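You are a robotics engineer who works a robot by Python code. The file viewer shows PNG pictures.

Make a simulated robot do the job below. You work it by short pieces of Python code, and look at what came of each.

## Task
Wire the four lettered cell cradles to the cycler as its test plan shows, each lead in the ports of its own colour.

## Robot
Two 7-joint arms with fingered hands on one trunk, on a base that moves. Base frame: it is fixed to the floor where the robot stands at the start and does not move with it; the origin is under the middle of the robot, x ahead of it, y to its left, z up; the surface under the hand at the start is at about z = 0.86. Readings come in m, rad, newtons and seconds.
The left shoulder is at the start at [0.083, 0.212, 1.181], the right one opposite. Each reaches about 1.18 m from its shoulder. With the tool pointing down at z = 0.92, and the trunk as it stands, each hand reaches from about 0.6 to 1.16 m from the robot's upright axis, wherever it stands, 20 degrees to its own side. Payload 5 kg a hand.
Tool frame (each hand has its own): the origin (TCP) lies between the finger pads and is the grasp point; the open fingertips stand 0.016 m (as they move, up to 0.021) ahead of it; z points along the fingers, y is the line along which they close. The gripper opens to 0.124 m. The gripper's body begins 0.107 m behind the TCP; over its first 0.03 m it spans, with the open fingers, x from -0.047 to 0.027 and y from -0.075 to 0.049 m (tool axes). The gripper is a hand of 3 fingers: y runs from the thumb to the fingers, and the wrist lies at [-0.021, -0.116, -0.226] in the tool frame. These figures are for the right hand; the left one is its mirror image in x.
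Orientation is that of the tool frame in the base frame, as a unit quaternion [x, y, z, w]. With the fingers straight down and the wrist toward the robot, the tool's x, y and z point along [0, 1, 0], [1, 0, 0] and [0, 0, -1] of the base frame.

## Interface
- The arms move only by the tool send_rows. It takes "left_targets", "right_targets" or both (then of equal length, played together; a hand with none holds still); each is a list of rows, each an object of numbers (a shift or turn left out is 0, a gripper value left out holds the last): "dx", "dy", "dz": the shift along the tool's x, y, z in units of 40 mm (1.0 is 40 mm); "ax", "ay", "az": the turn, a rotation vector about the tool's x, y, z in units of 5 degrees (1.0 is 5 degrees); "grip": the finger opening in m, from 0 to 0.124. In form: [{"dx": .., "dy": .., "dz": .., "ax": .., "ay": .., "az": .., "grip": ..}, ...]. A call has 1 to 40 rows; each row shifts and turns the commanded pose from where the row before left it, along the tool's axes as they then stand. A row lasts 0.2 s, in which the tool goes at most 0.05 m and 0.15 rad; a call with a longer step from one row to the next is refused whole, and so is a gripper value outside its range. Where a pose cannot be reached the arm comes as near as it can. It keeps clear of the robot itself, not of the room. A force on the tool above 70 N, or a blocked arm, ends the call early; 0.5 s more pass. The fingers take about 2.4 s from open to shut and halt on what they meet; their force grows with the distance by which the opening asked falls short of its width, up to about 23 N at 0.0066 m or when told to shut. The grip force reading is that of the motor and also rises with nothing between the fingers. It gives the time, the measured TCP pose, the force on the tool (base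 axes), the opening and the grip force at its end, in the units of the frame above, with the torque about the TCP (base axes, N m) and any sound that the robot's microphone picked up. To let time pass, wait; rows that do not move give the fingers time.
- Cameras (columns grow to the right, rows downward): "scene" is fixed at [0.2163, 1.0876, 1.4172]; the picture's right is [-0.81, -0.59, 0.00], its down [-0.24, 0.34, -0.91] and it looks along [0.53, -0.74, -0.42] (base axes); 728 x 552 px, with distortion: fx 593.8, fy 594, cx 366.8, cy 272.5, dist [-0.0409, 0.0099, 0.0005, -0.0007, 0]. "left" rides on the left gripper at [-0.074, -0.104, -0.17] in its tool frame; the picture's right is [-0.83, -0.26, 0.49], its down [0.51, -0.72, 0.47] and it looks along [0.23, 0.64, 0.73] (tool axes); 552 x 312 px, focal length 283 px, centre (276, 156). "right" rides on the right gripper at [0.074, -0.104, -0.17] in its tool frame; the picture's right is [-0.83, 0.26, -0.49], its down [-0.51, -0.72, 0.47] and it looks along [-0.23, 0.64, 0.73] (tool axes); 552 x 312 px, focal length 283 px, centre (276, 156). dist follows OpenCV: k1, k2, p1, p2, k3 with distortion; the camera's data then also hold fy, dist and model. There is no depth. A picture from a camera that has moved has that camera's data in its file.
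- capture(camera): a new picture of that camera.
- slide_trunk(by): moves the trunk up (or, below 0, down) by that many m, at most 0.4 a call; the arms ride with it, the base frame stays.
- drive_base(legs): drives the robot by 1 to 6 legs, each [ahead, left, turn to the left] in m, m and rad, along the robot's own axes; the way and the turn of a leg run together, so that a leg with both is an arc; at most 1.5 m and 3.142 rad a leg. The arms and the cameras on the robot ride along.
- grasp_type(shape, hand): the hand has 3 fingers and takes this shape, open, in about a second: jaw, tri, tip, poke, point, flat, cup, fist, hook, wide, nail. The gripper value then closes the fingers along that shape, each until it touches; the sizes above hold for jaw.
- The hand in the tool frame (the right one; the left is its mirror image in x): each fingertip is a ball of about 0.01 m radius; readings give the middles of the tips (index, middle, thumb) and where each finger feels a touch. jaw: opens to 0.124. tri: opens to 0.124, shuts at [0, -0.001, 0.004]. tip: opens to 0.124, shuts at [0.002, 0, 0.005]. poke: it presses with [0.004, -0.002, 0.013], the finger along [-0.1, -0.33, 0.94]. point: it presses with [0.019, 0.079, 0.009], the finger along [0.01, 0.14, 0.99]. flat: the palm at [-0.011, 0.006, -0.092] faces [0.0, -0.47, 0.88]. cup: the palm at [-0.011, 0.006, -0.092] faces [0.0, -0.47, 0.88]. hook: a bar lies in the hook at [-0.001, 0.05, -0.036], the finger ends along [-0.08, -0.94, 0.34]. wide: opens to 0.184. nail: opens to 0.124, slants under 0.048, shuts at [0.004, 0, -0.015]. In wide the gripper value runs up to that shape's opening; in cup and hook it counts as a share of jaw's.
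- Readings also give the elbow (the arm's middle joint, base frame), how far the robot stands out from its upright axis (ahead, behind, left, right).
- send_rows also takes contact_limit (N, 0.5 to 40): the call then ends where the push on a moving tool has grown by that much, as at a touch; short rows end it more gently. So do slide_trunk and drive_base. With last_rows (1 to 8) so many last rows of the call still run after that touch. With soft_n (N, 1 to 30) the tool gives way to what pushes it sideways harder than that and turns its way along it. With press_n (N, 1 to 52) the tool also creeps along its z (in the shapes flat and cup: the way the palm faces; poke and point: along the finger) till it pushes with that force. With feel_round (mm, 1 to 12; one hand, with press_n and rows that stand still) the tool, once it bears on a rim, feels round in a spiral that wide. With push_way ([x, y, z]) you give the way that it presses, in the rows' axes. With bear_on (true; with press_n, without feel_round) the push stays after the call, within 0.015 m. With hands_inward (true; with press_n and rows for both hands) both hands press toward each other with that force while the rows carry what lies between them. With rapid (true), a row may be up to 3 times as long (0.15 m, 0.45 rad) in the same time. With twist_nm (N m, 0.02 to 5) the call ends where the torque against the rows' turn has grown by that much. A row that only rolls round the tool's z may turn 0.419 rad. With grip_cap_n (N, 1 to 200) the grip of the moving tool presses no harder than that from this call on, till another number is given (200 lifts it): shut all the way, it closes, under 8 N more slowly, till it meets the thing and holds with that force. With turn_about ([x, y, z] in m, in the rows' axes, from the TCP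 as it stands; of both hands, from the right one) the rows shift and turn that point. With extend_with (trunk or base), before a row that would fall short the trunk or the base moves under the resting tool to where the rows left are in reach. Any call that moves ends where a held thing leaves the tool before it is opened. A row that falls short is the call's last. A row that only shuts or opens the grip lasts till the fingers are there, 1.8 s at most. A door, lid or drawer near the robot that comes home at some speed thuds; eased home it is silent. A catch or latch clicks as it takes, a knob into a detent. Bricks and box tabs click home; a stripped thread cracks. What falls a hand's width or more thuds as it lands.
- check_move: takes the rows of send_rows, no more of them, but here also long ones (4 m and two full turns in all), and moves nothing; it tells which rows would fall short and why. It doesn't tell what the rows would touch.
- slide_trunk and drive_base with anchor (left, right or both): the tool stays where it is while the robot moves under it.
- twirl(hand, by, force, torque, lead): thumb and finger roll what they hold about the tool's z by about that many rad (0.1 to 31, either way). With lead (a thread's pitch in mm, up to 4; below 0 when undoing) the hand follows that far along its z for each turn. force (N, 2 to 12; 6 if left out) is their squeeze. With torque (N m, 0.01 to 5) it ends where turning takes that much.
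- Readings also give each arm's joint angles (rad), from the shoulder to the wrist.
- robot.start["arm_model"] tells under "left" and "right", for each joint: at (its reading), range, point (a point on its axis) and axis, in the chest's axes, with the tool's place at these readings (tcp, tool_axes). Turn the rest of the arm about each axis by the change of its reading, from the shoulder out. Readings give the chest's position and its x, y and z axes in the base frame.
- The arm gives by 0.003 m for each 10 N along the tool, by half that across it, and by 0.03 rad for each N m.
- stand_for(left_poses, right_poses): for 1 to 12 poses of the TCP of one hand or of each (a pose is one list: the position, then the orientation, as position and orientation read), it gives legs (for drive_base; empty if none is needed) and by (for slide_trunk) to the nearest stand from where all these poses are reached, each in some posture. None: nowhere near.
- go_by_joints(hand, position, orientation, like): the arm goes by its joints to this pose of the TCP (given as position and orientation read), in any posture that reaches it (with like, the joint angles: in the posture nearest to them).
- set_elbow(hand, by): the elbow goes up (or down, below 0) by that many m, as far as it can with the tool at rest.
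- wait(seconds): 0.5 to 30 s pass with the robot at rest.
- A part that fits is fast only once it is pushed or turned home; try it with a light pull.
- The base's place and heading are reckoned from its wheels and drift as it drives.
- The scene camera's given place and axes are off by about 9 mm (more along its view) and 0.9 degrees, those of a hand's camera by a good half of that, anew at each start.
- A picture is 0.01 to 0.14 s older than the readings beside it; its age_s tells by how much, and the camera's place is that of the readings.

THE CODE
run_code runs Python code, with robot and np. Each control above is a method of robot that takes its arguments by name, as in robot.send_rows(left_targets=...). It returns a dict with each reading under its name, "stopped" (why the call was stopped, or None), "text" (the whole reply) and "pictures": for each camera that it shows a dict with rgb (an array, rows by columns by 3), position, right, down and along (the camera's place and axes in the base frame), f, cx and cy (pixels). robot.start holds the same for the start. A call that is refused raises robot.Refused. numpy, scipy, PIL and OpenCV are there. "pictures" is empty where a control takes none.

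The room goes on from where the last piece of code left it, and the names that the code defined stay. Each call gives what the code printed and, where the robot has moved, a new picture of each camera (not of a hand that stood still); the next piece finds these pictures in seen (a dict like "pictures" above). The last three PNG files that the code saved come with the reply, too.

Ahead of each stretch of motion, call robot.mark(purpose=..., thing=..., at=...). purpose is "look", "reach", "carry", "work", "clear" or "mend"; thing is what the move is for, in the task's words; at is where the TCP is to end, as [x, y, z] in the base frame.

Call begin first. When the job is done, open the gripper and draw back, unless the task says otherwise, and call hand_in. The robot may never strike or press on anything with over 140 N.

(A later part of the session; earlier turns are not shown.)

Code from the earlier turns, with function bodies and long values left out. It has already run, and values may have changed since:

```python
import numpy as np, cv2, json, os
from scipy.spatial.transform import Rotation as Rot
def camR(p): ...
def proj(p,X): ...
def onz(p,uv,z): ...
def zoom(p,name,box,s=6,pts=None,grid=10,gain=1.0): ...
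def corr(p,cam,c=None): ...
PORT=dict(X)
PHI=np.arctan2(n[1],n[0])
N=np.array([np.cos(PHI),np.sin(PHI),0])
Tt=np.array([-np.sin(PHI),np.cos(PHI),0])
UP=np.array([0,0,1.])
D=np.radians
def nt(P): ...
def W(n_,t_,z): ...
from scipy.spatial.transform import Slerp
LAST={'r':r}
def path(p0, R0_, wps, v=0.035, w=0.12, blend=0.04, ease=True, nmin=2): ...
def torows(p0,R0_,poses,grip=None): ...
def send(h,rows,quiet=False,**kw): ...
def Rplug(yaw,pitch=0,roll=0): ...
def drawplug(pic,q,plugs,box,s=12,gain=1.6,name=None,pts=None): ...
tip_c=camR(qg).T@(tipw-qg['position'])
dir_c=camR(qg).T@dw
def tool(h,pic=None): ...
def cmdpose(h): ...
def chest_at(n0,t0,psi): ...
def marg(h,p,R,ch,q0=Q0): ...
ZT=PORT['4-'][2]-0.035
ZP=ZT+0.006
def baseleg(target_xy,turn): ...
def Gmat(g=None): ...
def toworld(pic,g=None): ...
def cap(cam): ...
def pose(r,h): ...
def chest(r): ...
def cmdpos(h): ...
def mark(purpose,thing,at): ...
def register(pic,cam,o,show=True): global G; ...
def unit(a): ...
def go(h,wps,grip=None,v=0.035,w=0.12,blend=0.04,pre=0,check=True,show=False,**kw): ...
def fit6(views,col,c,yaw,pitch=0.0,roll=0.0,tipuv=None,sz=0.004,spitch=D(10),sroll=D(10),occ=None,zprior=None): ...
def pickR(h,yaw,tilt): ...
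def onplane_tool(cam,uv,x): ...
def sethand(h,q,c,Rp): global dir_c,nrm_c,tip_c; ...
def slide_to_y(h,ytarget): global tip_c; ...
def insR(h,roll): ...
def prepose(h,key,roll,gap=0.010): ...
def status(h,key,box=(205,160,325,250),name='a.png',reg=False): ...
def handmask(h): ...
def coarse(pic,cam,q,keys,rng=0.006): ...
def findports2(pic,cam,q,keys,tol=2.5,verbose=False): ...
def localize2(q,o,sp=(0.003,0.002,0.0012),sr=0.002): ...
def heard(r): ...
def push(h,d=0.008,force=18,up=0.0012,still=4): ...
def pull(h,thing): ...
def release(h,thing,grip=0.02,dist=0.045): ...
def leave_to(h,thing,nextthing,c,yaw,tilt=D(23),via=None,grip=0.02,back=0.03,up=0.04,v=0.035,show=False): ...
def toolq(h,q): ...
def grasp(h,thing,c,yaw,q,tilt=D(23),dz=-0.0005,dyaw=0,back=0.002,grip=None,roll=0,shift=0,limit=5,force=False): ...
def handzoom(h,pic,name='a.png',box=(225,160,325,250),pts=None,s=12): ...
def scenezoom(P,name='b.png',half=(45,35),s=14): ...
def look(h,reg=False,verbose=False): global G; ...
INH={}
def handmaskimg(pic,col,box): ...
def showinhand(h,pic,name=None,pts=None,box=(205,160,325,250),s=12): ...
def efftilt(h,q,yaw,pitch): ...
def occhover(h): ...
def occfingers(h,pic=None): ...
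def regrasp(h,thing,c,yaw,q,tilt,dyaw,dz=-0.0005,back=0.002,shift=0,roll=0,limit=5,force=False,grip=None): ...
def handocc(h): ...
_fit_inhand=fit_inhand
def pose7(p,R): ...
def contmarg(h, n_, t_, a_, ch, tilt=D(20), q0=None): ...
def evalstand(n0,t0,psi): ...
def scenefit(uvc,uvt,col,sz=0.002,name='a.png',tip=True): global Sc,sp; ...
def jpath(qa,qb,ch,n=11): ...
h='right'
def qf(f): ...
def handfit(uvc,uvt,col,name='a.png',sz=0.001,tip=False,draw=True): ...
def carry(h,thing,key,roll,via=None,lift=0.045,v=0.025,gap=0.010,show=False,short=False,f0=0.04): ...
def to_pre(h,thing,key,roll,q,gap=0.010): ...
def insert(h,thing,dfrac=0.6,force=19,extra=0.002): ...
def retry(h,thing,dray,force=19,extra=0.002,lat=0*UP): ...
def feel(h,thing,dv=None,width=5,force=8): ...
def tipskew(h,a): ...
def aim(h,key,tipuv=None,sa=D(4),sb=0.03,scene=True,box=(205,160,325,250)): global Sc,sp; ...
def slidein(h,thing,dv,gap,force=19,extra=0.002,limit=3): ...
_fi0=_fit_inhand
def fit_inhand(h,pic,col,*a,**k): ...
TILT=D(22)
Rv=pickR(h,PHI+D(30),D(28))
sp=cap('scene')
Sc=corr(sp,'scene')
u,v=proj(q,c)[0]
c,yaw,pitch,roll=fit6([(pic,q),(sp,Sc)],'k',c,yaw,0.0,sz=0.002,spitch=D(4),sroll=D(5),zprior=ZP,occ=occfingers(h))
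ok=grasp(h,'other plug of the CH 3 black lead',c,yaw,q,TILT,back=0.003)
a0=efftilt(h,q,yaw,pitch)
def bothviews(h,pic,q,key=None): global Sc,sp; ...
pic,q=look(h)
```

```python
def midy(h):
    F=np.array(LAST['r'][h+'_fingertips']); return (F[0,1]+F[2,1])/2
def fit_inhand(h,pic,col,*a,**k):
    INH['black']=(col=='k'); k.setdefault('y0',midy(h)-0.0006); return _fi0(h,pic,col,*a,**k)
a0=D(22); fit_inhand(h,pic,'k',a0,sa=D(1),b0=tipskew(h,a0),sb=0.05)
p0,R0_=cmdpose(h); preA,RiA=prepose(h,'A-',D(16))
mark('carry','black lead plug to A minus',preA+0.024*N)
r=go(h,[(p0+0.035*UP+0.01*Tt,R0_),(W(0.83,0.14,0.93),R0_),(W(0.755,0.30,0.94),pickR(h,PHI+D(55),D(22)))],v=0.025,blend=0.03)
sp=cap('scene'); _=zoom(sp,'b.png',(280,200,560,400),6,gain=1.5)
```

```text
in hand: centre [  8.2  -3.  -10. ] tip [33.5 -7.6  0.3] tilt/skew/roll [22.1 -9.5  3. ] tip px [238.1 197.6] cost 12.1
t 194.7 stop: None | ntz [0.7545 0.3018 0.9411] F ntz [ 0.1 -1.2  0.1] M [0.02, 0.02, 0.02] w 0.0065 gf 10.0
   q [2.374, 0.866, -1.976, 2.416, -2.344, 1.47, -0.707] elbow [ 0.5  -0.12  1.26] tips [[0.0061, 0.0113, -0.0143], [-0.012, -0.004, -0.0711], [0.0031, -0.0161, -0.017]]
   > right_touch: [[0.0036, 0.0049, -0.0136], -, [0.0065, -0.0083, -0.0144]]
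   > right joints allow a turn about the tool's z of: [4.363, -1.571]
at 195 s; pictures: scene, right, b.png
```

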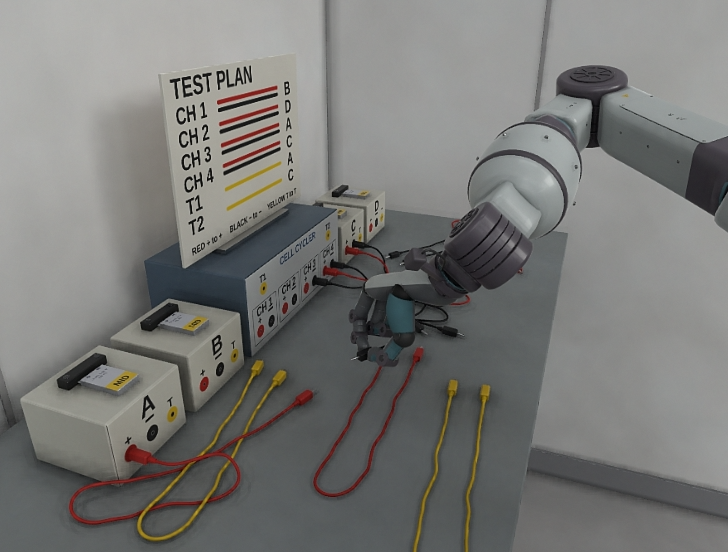

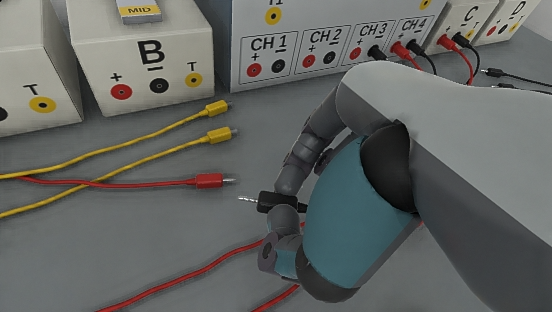

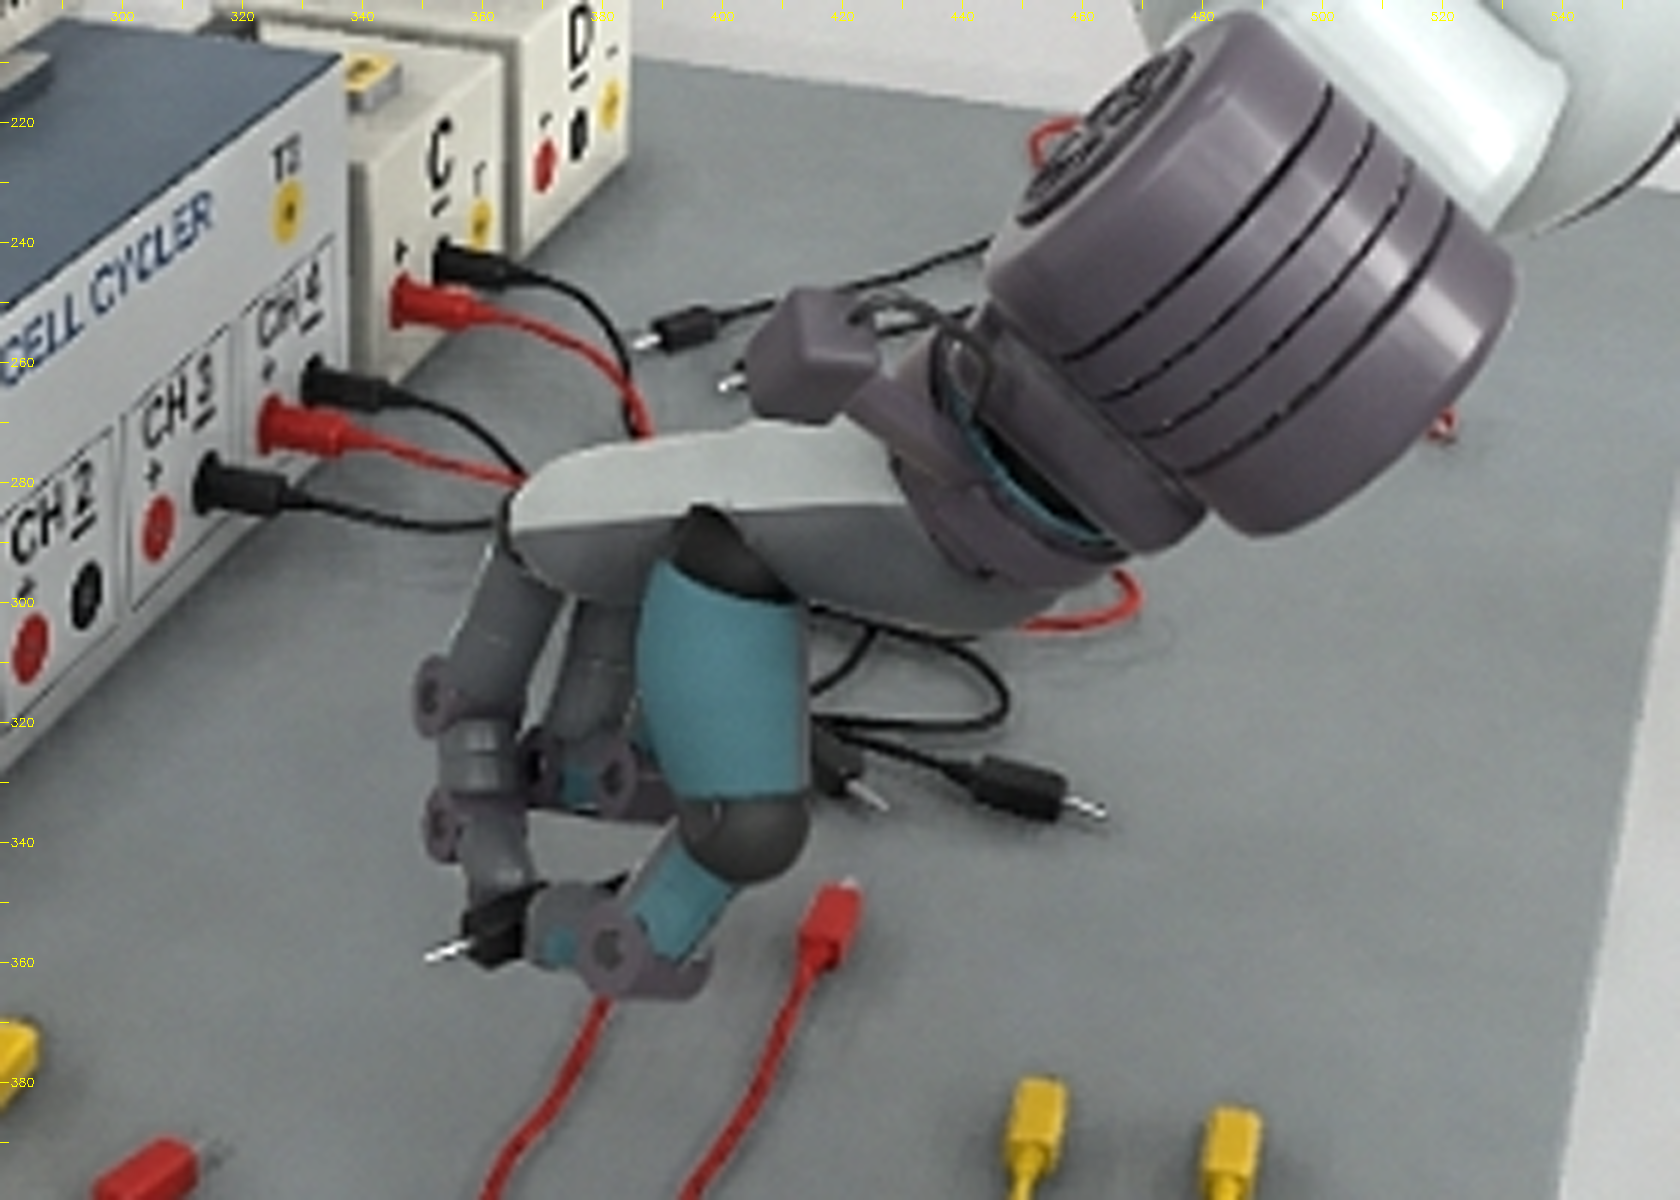

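```python
pic,q=look(h); I=INH[h]
fit_inhand(h,pic,'k',I['x'][3]*50,sa=D(1.5),b0=tipskew(h,a0),sb=0.05,start=I['x']); bothviews(h,pic,q)
r=go(h,[(W(0.71,0.44,0.975),pickR(h,PHI+D(35),D(22)))],v=0.02)
sp=cap('scene'); _=zoom(sp,'c.png',(280,200,560,400),6,gain=1.5)
```

```text
ports ['AT', 'B+', 'B-', 'BT', 'T1', '1+', '1-', '2+', '2-', '3+', 'D+', 'D-', 'DT'] cam corr ntz [ 1.1 -1.  -0.4] rot [1.8 0.4 0.9] rms 0.07
in hand: centre [  8.5  -3.  -10.2] tip [33.8 -7.8  0.1] tilt/skew/roll [22.2 -9.9  0.5] tip px [237.7 197.5] cost 7.2
plug world: centre h 91.5 dir [ 0.527  0.85  -0.004]
t 197.4 stop: None | ntz [0.7094 0.4405 0.9747] F ntz [-0.4 -0.8 -1.2] M [0.03, 0.0, 0.02] w 0.005 gf 10.4
   q [2.515, 0.335, -1.93, 2.332, -1.888, 1.74, -0.054] elbow [0.63 0.08 1.35] tips [[0.008, 0.0119, -0.0142], [-0.012, -0.004, -0.0711], [0.0033, -0.0151, -0.0164]]
   > right_touch: [[0.0039, 0.0056, -0.0111], -, [0.0057, -0.0078, -0.0122]]
   > right joints allow a turn about the tool's z of: [3.665, -0.698]
at 198 s; pictures: scene, right, a.png, b.png, c.png
```

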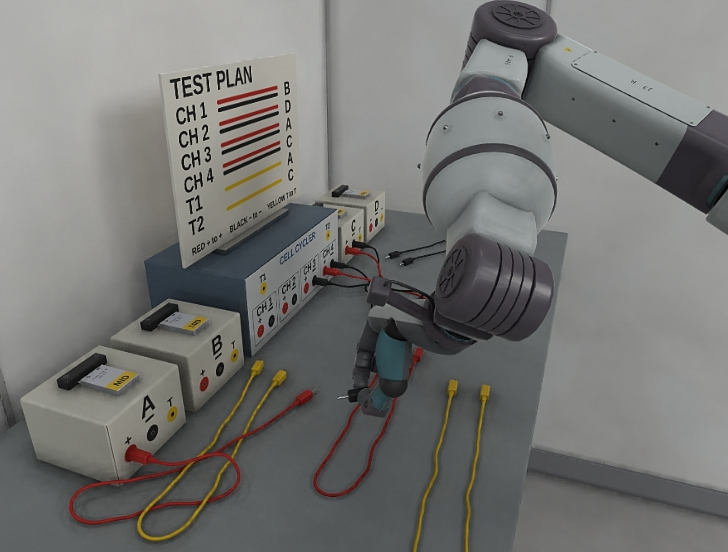

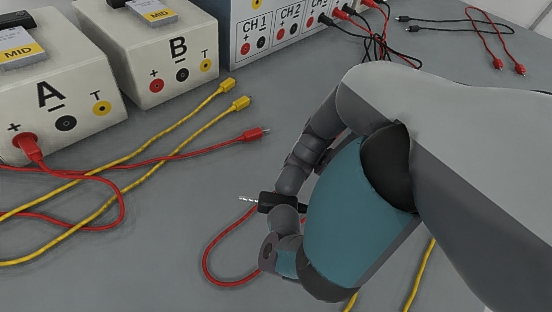

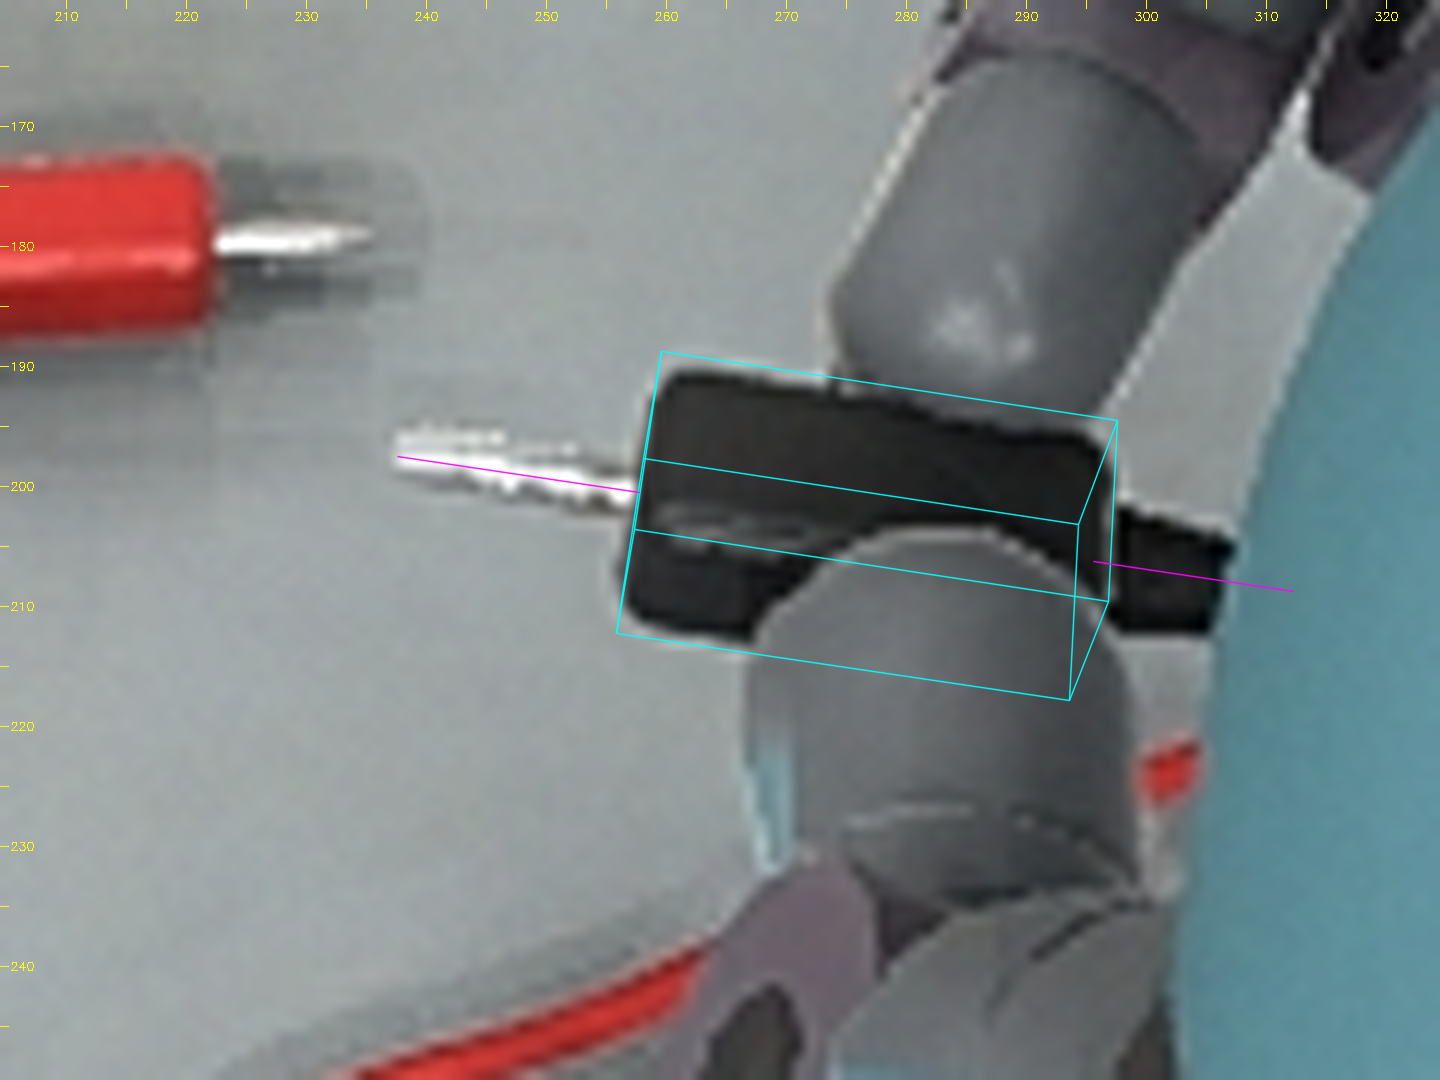

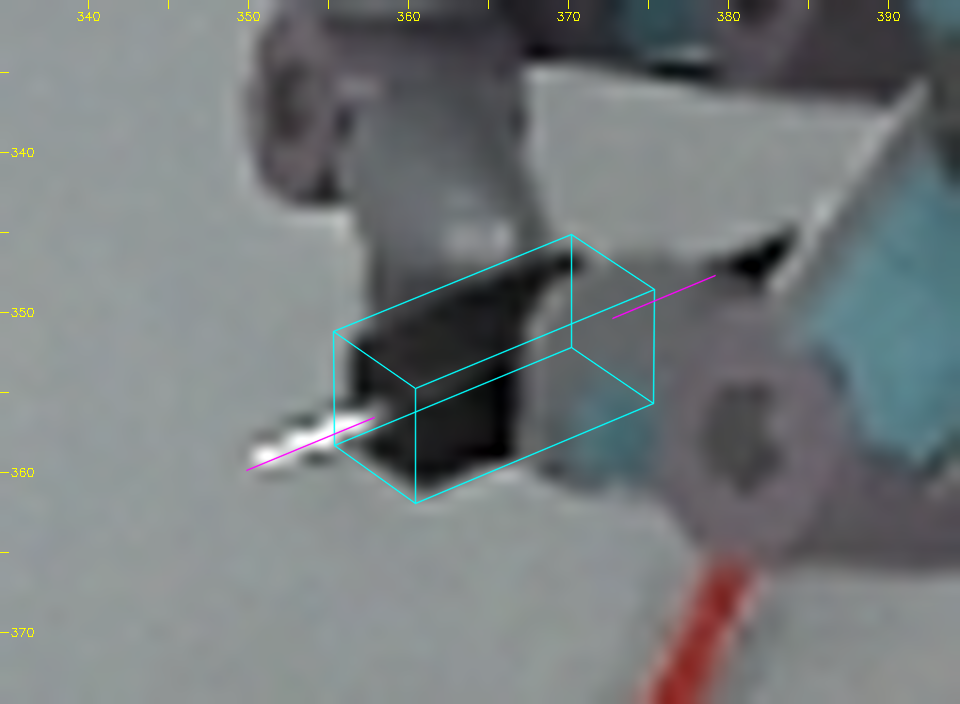

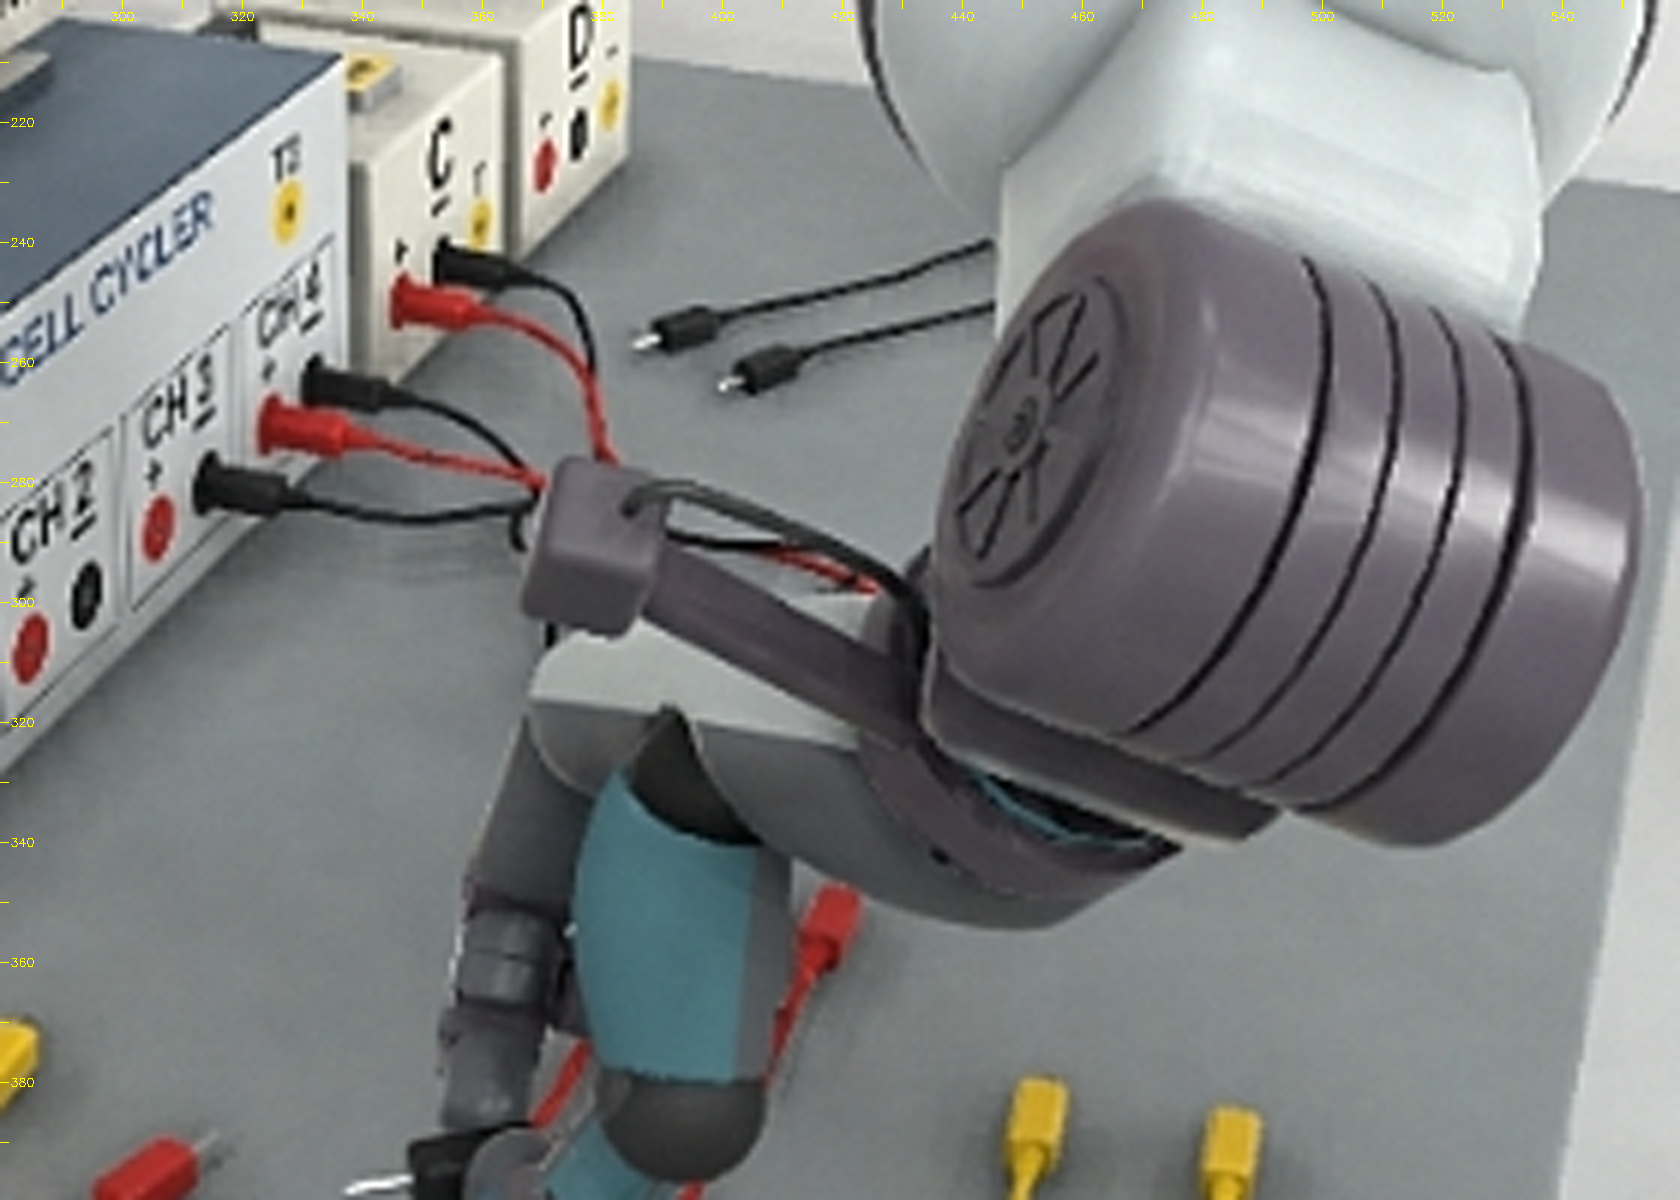

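```python
pic,q=look(h); I=INH[h]
fit_inhand(h,pic,'k',I['x'][3]*50,sa=D(1.5),b0=tipskew(h,a0),sb=0.05,start=I['x']); bothviews(h,pic,q)
_=zoom(pic,'c.png',(310,0,440,85),11,gain=1.6)
```

```text
ports ['A-', 'AT', 'B+', 'B-', 'BT', '1+', '1-', '2+', '2-', '3+'] cam corr ntz [ 0.1 -0.4 -0. ] rot [ 0.1 -0.   0.5] rms 0.04
in hand: centre [ 7.8 -2.2 -8.8] tip [33.  -7.5  1.4] tilt/skew/roll [ 22.2 -11.1   1.5] tip px [238.1 198.5] cost 7.8
plug world: centre h 125.6 dir [ 0.777  0.63  -0.003]
at 199 s; pictures: a.png, b.png, c.png
```

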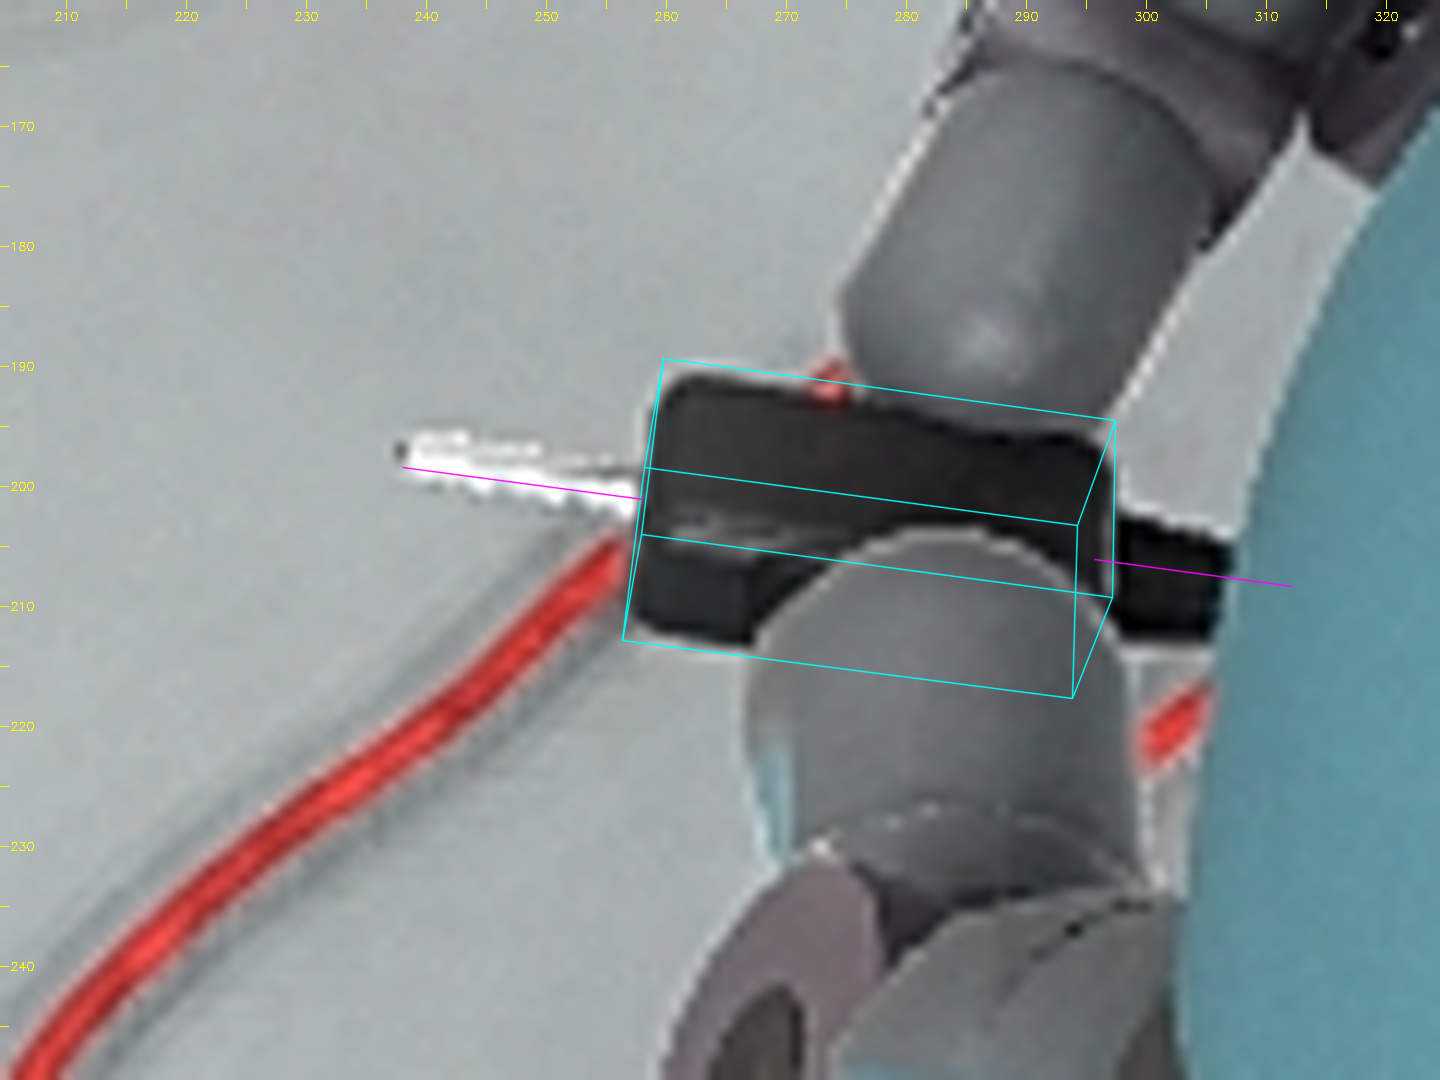

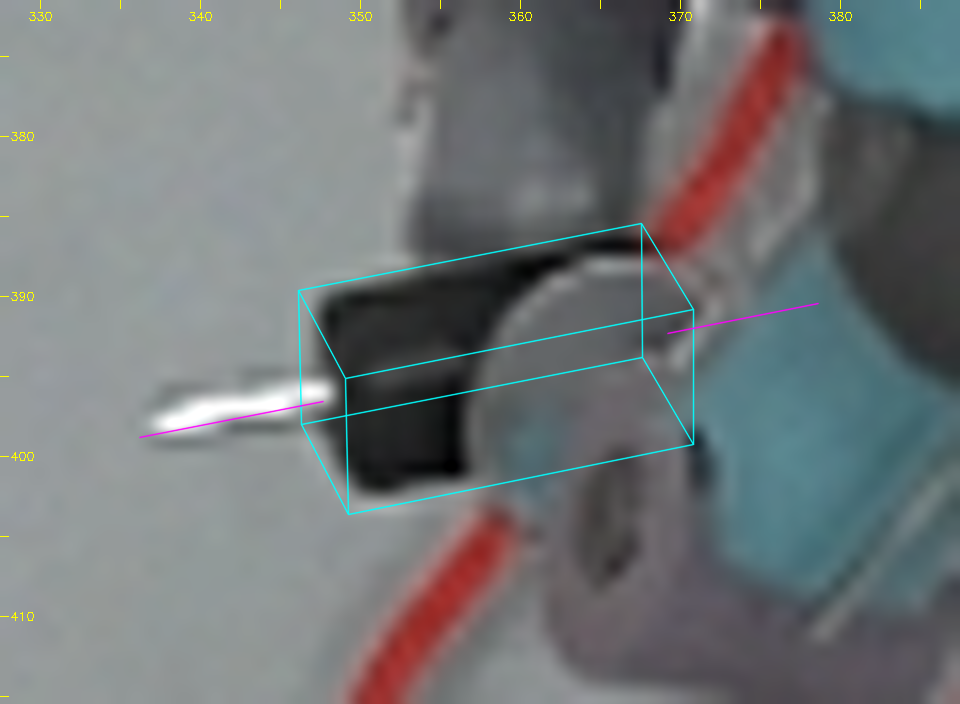

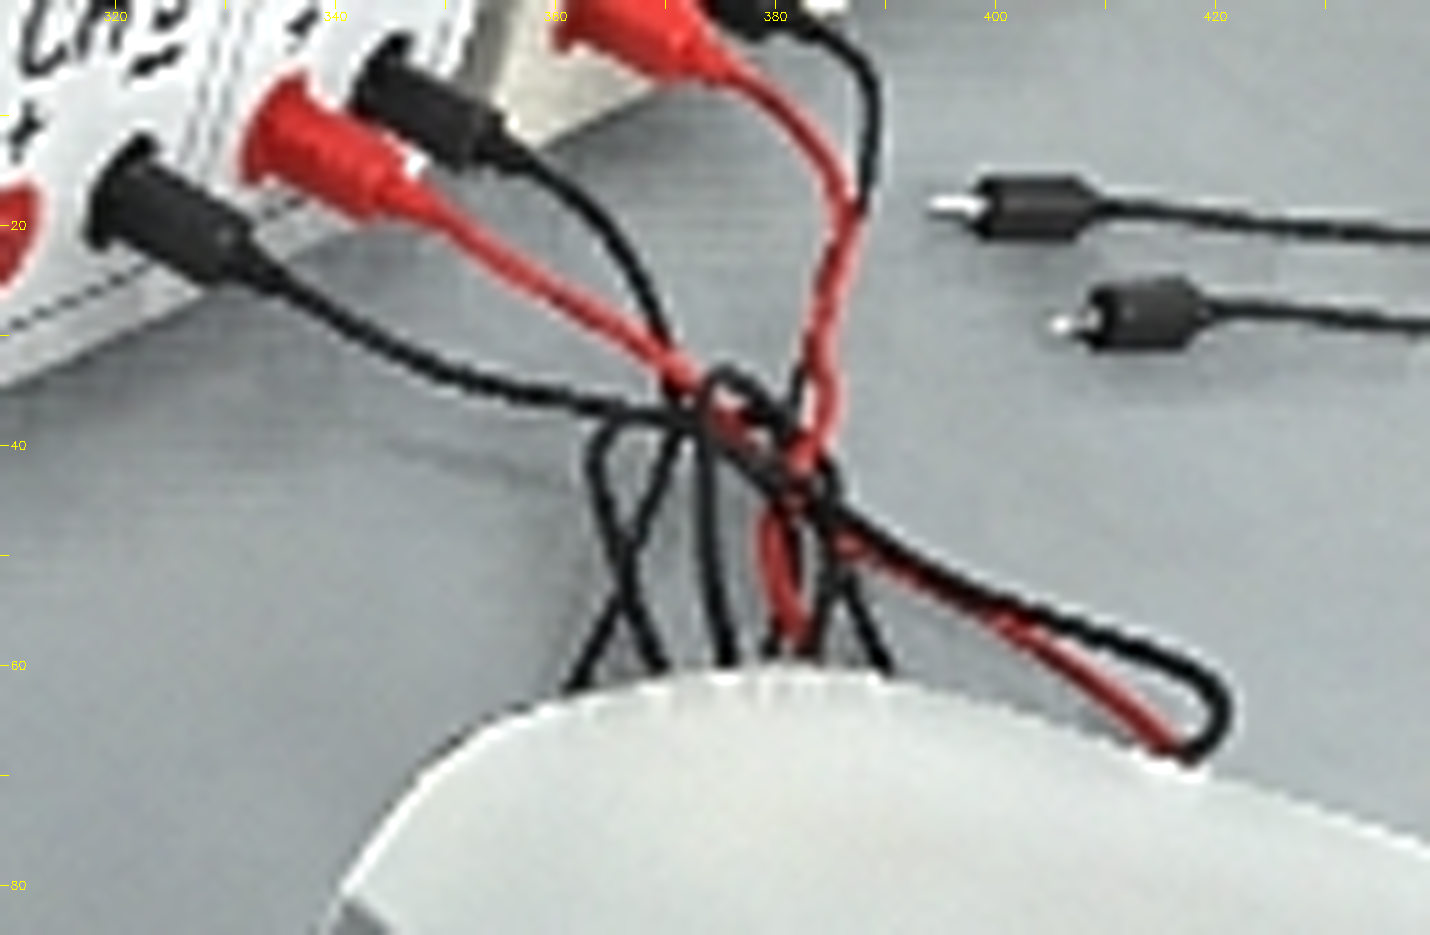

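```python
def rayof(q,uv):
    P=np.array(onz(q,uv,0.5)).reshape(3); d=P-q['position']; return np.array(q['position']),d/np.linalg.norm(d)
def tri_tip(h,q,uvh,uvs):
    a,da=rayof(q,uvh); b,db=rayof(Sc,uvs)
    s,t=np.linalg.lstsq(np.c_[da,-db],b-a,rcond=None)[0]; P=a+s*da; pp,RR=toolq(h,q)
    tt=RR.T@(P-pp); print('tip by two views (tool mm)',(tt*1000).round(1),'miss mm',round(np.linalg.norm(P-b-t*db)*1000,1)); return tt
tri_tip(h,q,(237.5,197.0),(336.5,398.1))
def fit_inhand(h,pic,col,*a,**k):
    INH['black']=(col=='k'); k.setdefault('y0',Y0); return _fi0(h,pic,col,*a,**k)
Y0=-0.0029
fit_inhand(h,pic,'k',D(22),sa=D(1.5),b0=-0.15,sb=0.05,start=INH[h]['x'],tipuv=np.array([237.5,197.0]))
preA,RiA=prepose(h,'A-',D(16)); print(nt(preA))
r=go(h,[(W(0.80,0.462,0.945),Slerp([0,1],Rot.from_matrix([tool(h)[1],RiA]))(0.7).as_matrix()),(W(0.865,0.468,0.915),RiA)],v=0.025)
if np.linalg.norm(r['right_force'])<4:
    r=go(h,[(preA-0.035*N+0.015*UP,RiA)],v=0.006,contact_limit=5)
pic,q=look(h); I=INH[h]
fit_inhand(h,pic,'k',I['x'][3]*50,sa=D(1.5),b0=I['x'][4]*50,sb=0.05,start=I['x']); bothviews(h,pic,q)
_=zoom(sp,'c.png',(280,220,520,420),6,gain=1.5)
```

```text
tip by two views (tool mm) [34.  -7.4  0.2] miss mm 1.0
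in hand: centre [ 8.3 -3.  -9.7] tip [33.7 -7.2  0.6] tilt/skew/roll [22.1 -8.8  2.1] tip px [237.8 197.2] cost 10.4
[0.9381 0.5068 0.8838]
t 201.1 stop: None | ntz [0.8647 0.4684 0.9174] F ntz [ 0.1 -1.6  0. ] M [-0.01, -0.01, 0.03] w 0.0061 gf 10.2
   q [2.323, 0.251, -1.88, 1.77, -1.702, 1.674, 0.161] elbow [0.66 0.12 1.27] tips [[0.008, 0.0119, -0.0142], [-0.0119, -0.0016, -0.072], [0.0027, -0.0162, -0.0156]]
   > right_touch: [[0.0039, 0.0051, -0.0126], -, [0.0058, -0.0078, -0.0142]]
   > right joints allow a turn about the tool's z of: [3.142, -1.92]
t 205.1 stop: None | ntz [0.9039 0.5068 0.8988] F ntz [-1.2 -2.1  0.4] M [0.03, 0.03, 0.08] w 0.005 gf 23.3
   q [2.281, 0.154, -1.88, 1.604, -1.717, 1.656, 0.098] elbow [0.67 0.17 1.25] tips [[0.0056, 0.0125, -0.0138], [-0.0121, -0.0013, -0.0704], [0.002, -0.0146, -0.016]]
   > right_touch: [[0.0026, 0.0057, -0.0114], -, [0.0073, -0.0085, -0.0095]]
   > right joints allow a turn about the tool's z of: [3.142, -1.92]
ports ['A-', 'AT', 'B+', 'B-'] cam corr ntz [-0.5  2.6  0.1] rot [0.3 0.  0. ] rms 0.18
in hand: centre [  7.8  -2.9 -10.2] tip [32.8 -8.6  0.2] tilt/skew/roll [ 22.5 -11.9   2.4] tip px [238.4 199.2] cost 12.6
plug world: centre h 51.2 dir [0.999 0.051 0.009]
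at 205 s; pictures: scene, right, a.png, b.png, c.png
```

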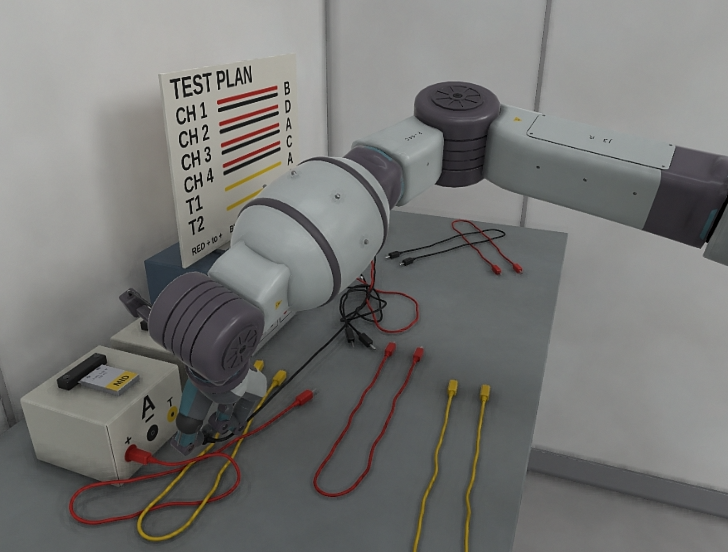

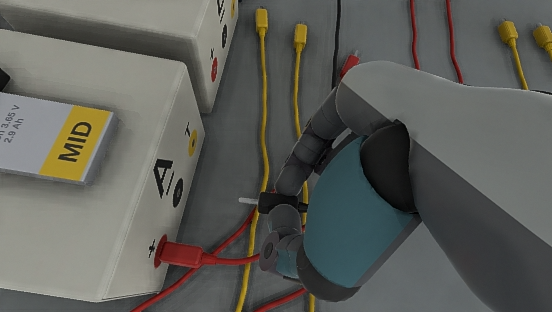

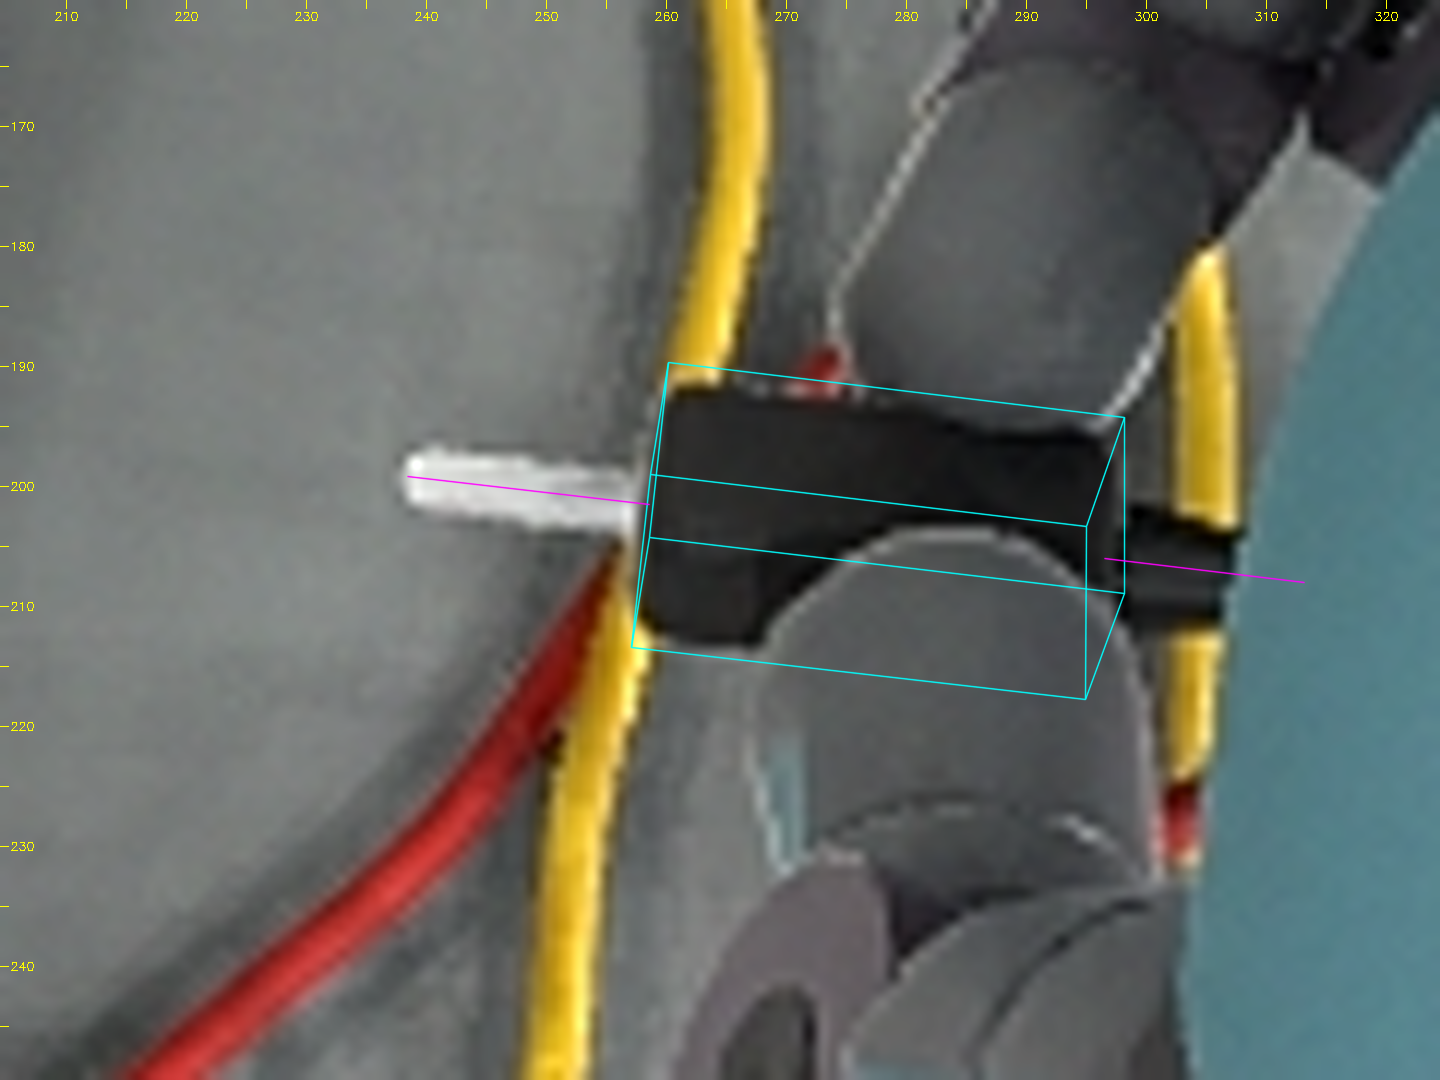

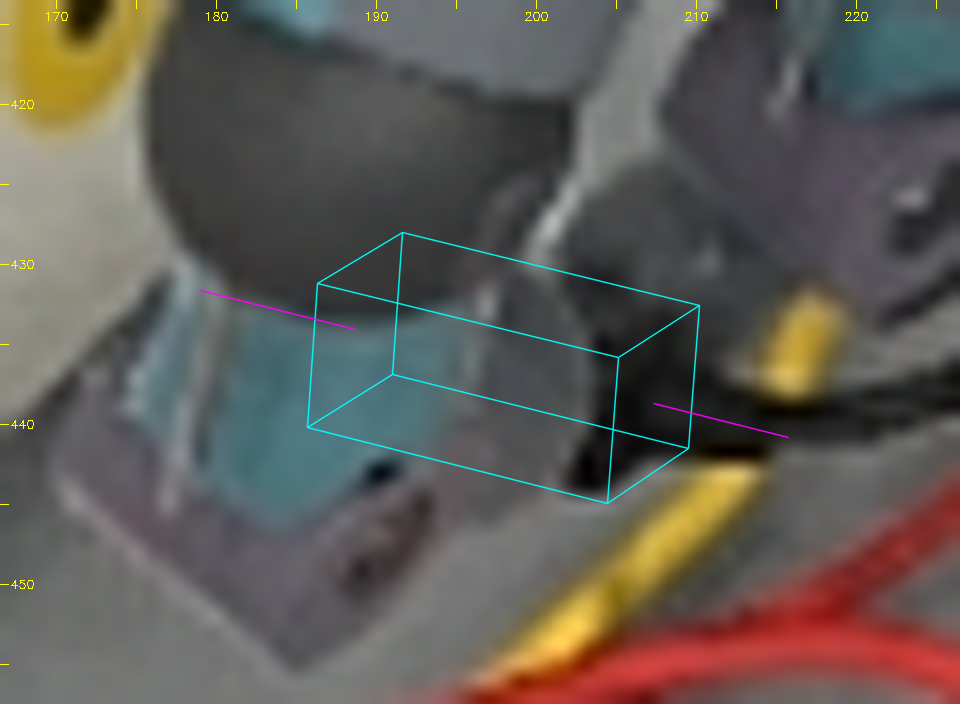

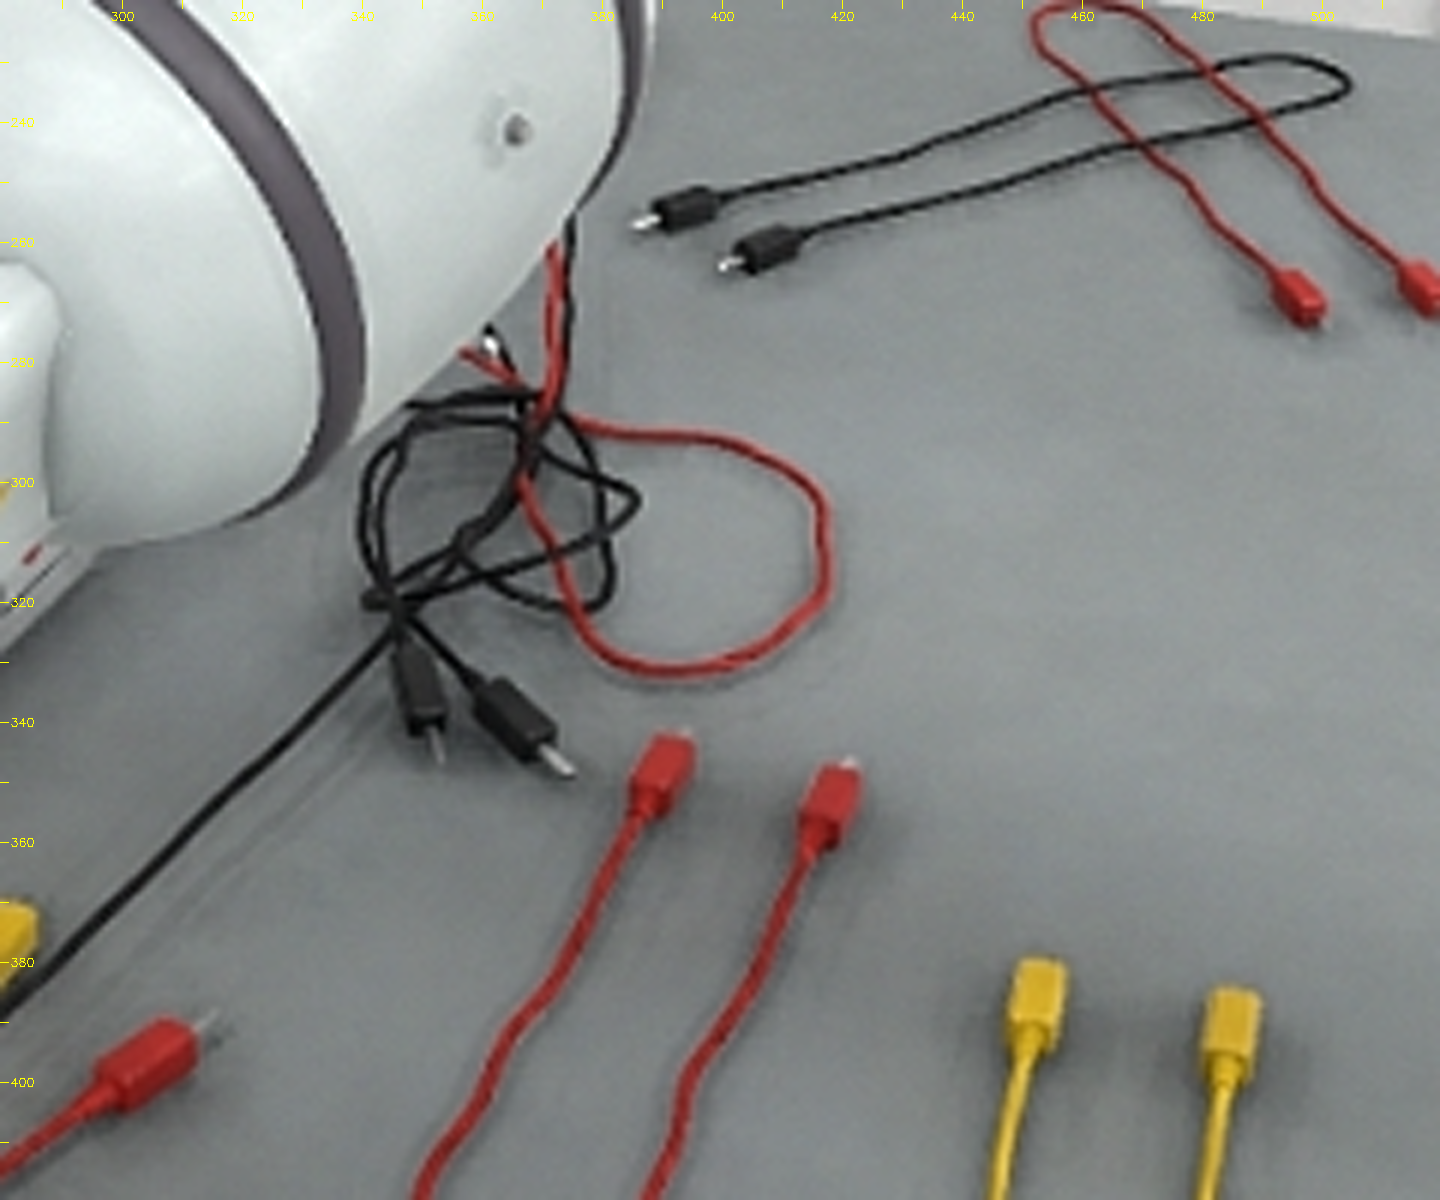

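```python
def aim(h,key,tipuv=None,sa=D(1.5),sb=0.06,scene=True,box=(205,160,325,250)):
    global sp,Sc
    pic,q2=look(h); I=INH[h]; a=I['x'][3]*50
    fit_inhand(h,pic,I['col'],a,sa=sa,b0=I['x'][4]*50,sb=sb,start=I['x'],tipuv=None if tipuv is None else np.array(tipuv,float))
    tw=q2['position']+camR(q2)@tip_c; e=PORT[key]-tw
    print('port-tip mm',(nt(e)*1000).round(1),'dir',nt(camR(q2)@dir_c).round(3),'finger skew',np.degrees(tipskew(h,a)).round(1))
    showinhand(h,pic,'a.png',pts=proj(q2,np.array([PORT[key],tw+(e@N)*N])),box=box)
    pp,RR=toolq(h,q2); LAST['aim']=(key,e,(pp,RR))
    if scene:
        sp=cap('scene'); Sc=corr(sp,'scene'); I=INH[h]; cc=pp+RR@I['x'][:3]; u,v=proj(Sc,cc)[0]
        drawplug(sp,Sc,[(cc,RR@I['R'])],(u-36,v-26,u+28,v+22),14,gain=1.8,name='b.png',pts=proj(Sc,np.array([PORT[key]])))
    return pic,q2,e
pre,Ri=prepose(h,'A-',D(16),0.009); p0,R0_=toolq(h,q)
ps=path(p0,R0_,[(pre-0.011*N+0.003*UP,Ri),(pre,Ri)],v=0.006,w=0.1,blend=0.012,ease=False)
r=send(h,torows(p0,R0_,ps),contact_limit=5)
pic,q,e=aim(h,'A-')
```

```text
t 207.3 stop: None | ntz [0.9404 0.5072 0.8841] F ntz [-0.5 -2.5  0.4] M [0.03, 0.0, 0.05] w 0.0046 gf 17.5
   q [2.246, 0.112, -1.887, 1.464, -1.714, 1.649, 0.049] elbow [0.68 0.19 1.23] tips [[0.0064, 0.0124, -0.0129], [-0.0121, -0.0013, -0.0704], [0.002, -0.0146, -0.016]]
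   > right_touch: [[0.0028, 0.0054, -0.0114], -, [0.0049, -0.0087, -0.0122]]
   > right joints allow a turn about the tool's z of: [3.142, -2.094]
ports ['A-', 'B-'] cam corr ntz [-0.9  1.1  2.7] rot [-0.7  0.   0.3] rms 0.13
in hand: centre [  8.1  -2.9 -10.1] tip [ 32.7 -10.1   0.3] tilt/skew/roll [ 22.8 -15.2  -2.9] tip px [237.7 201.1] cost 5.4
port-tip mm [ 9.4 -1.6 -1.8] dir [0.998 0.057 0.008] finger skew -11.0
at 208 s; pictures: scene, right, a.png, b.png
```

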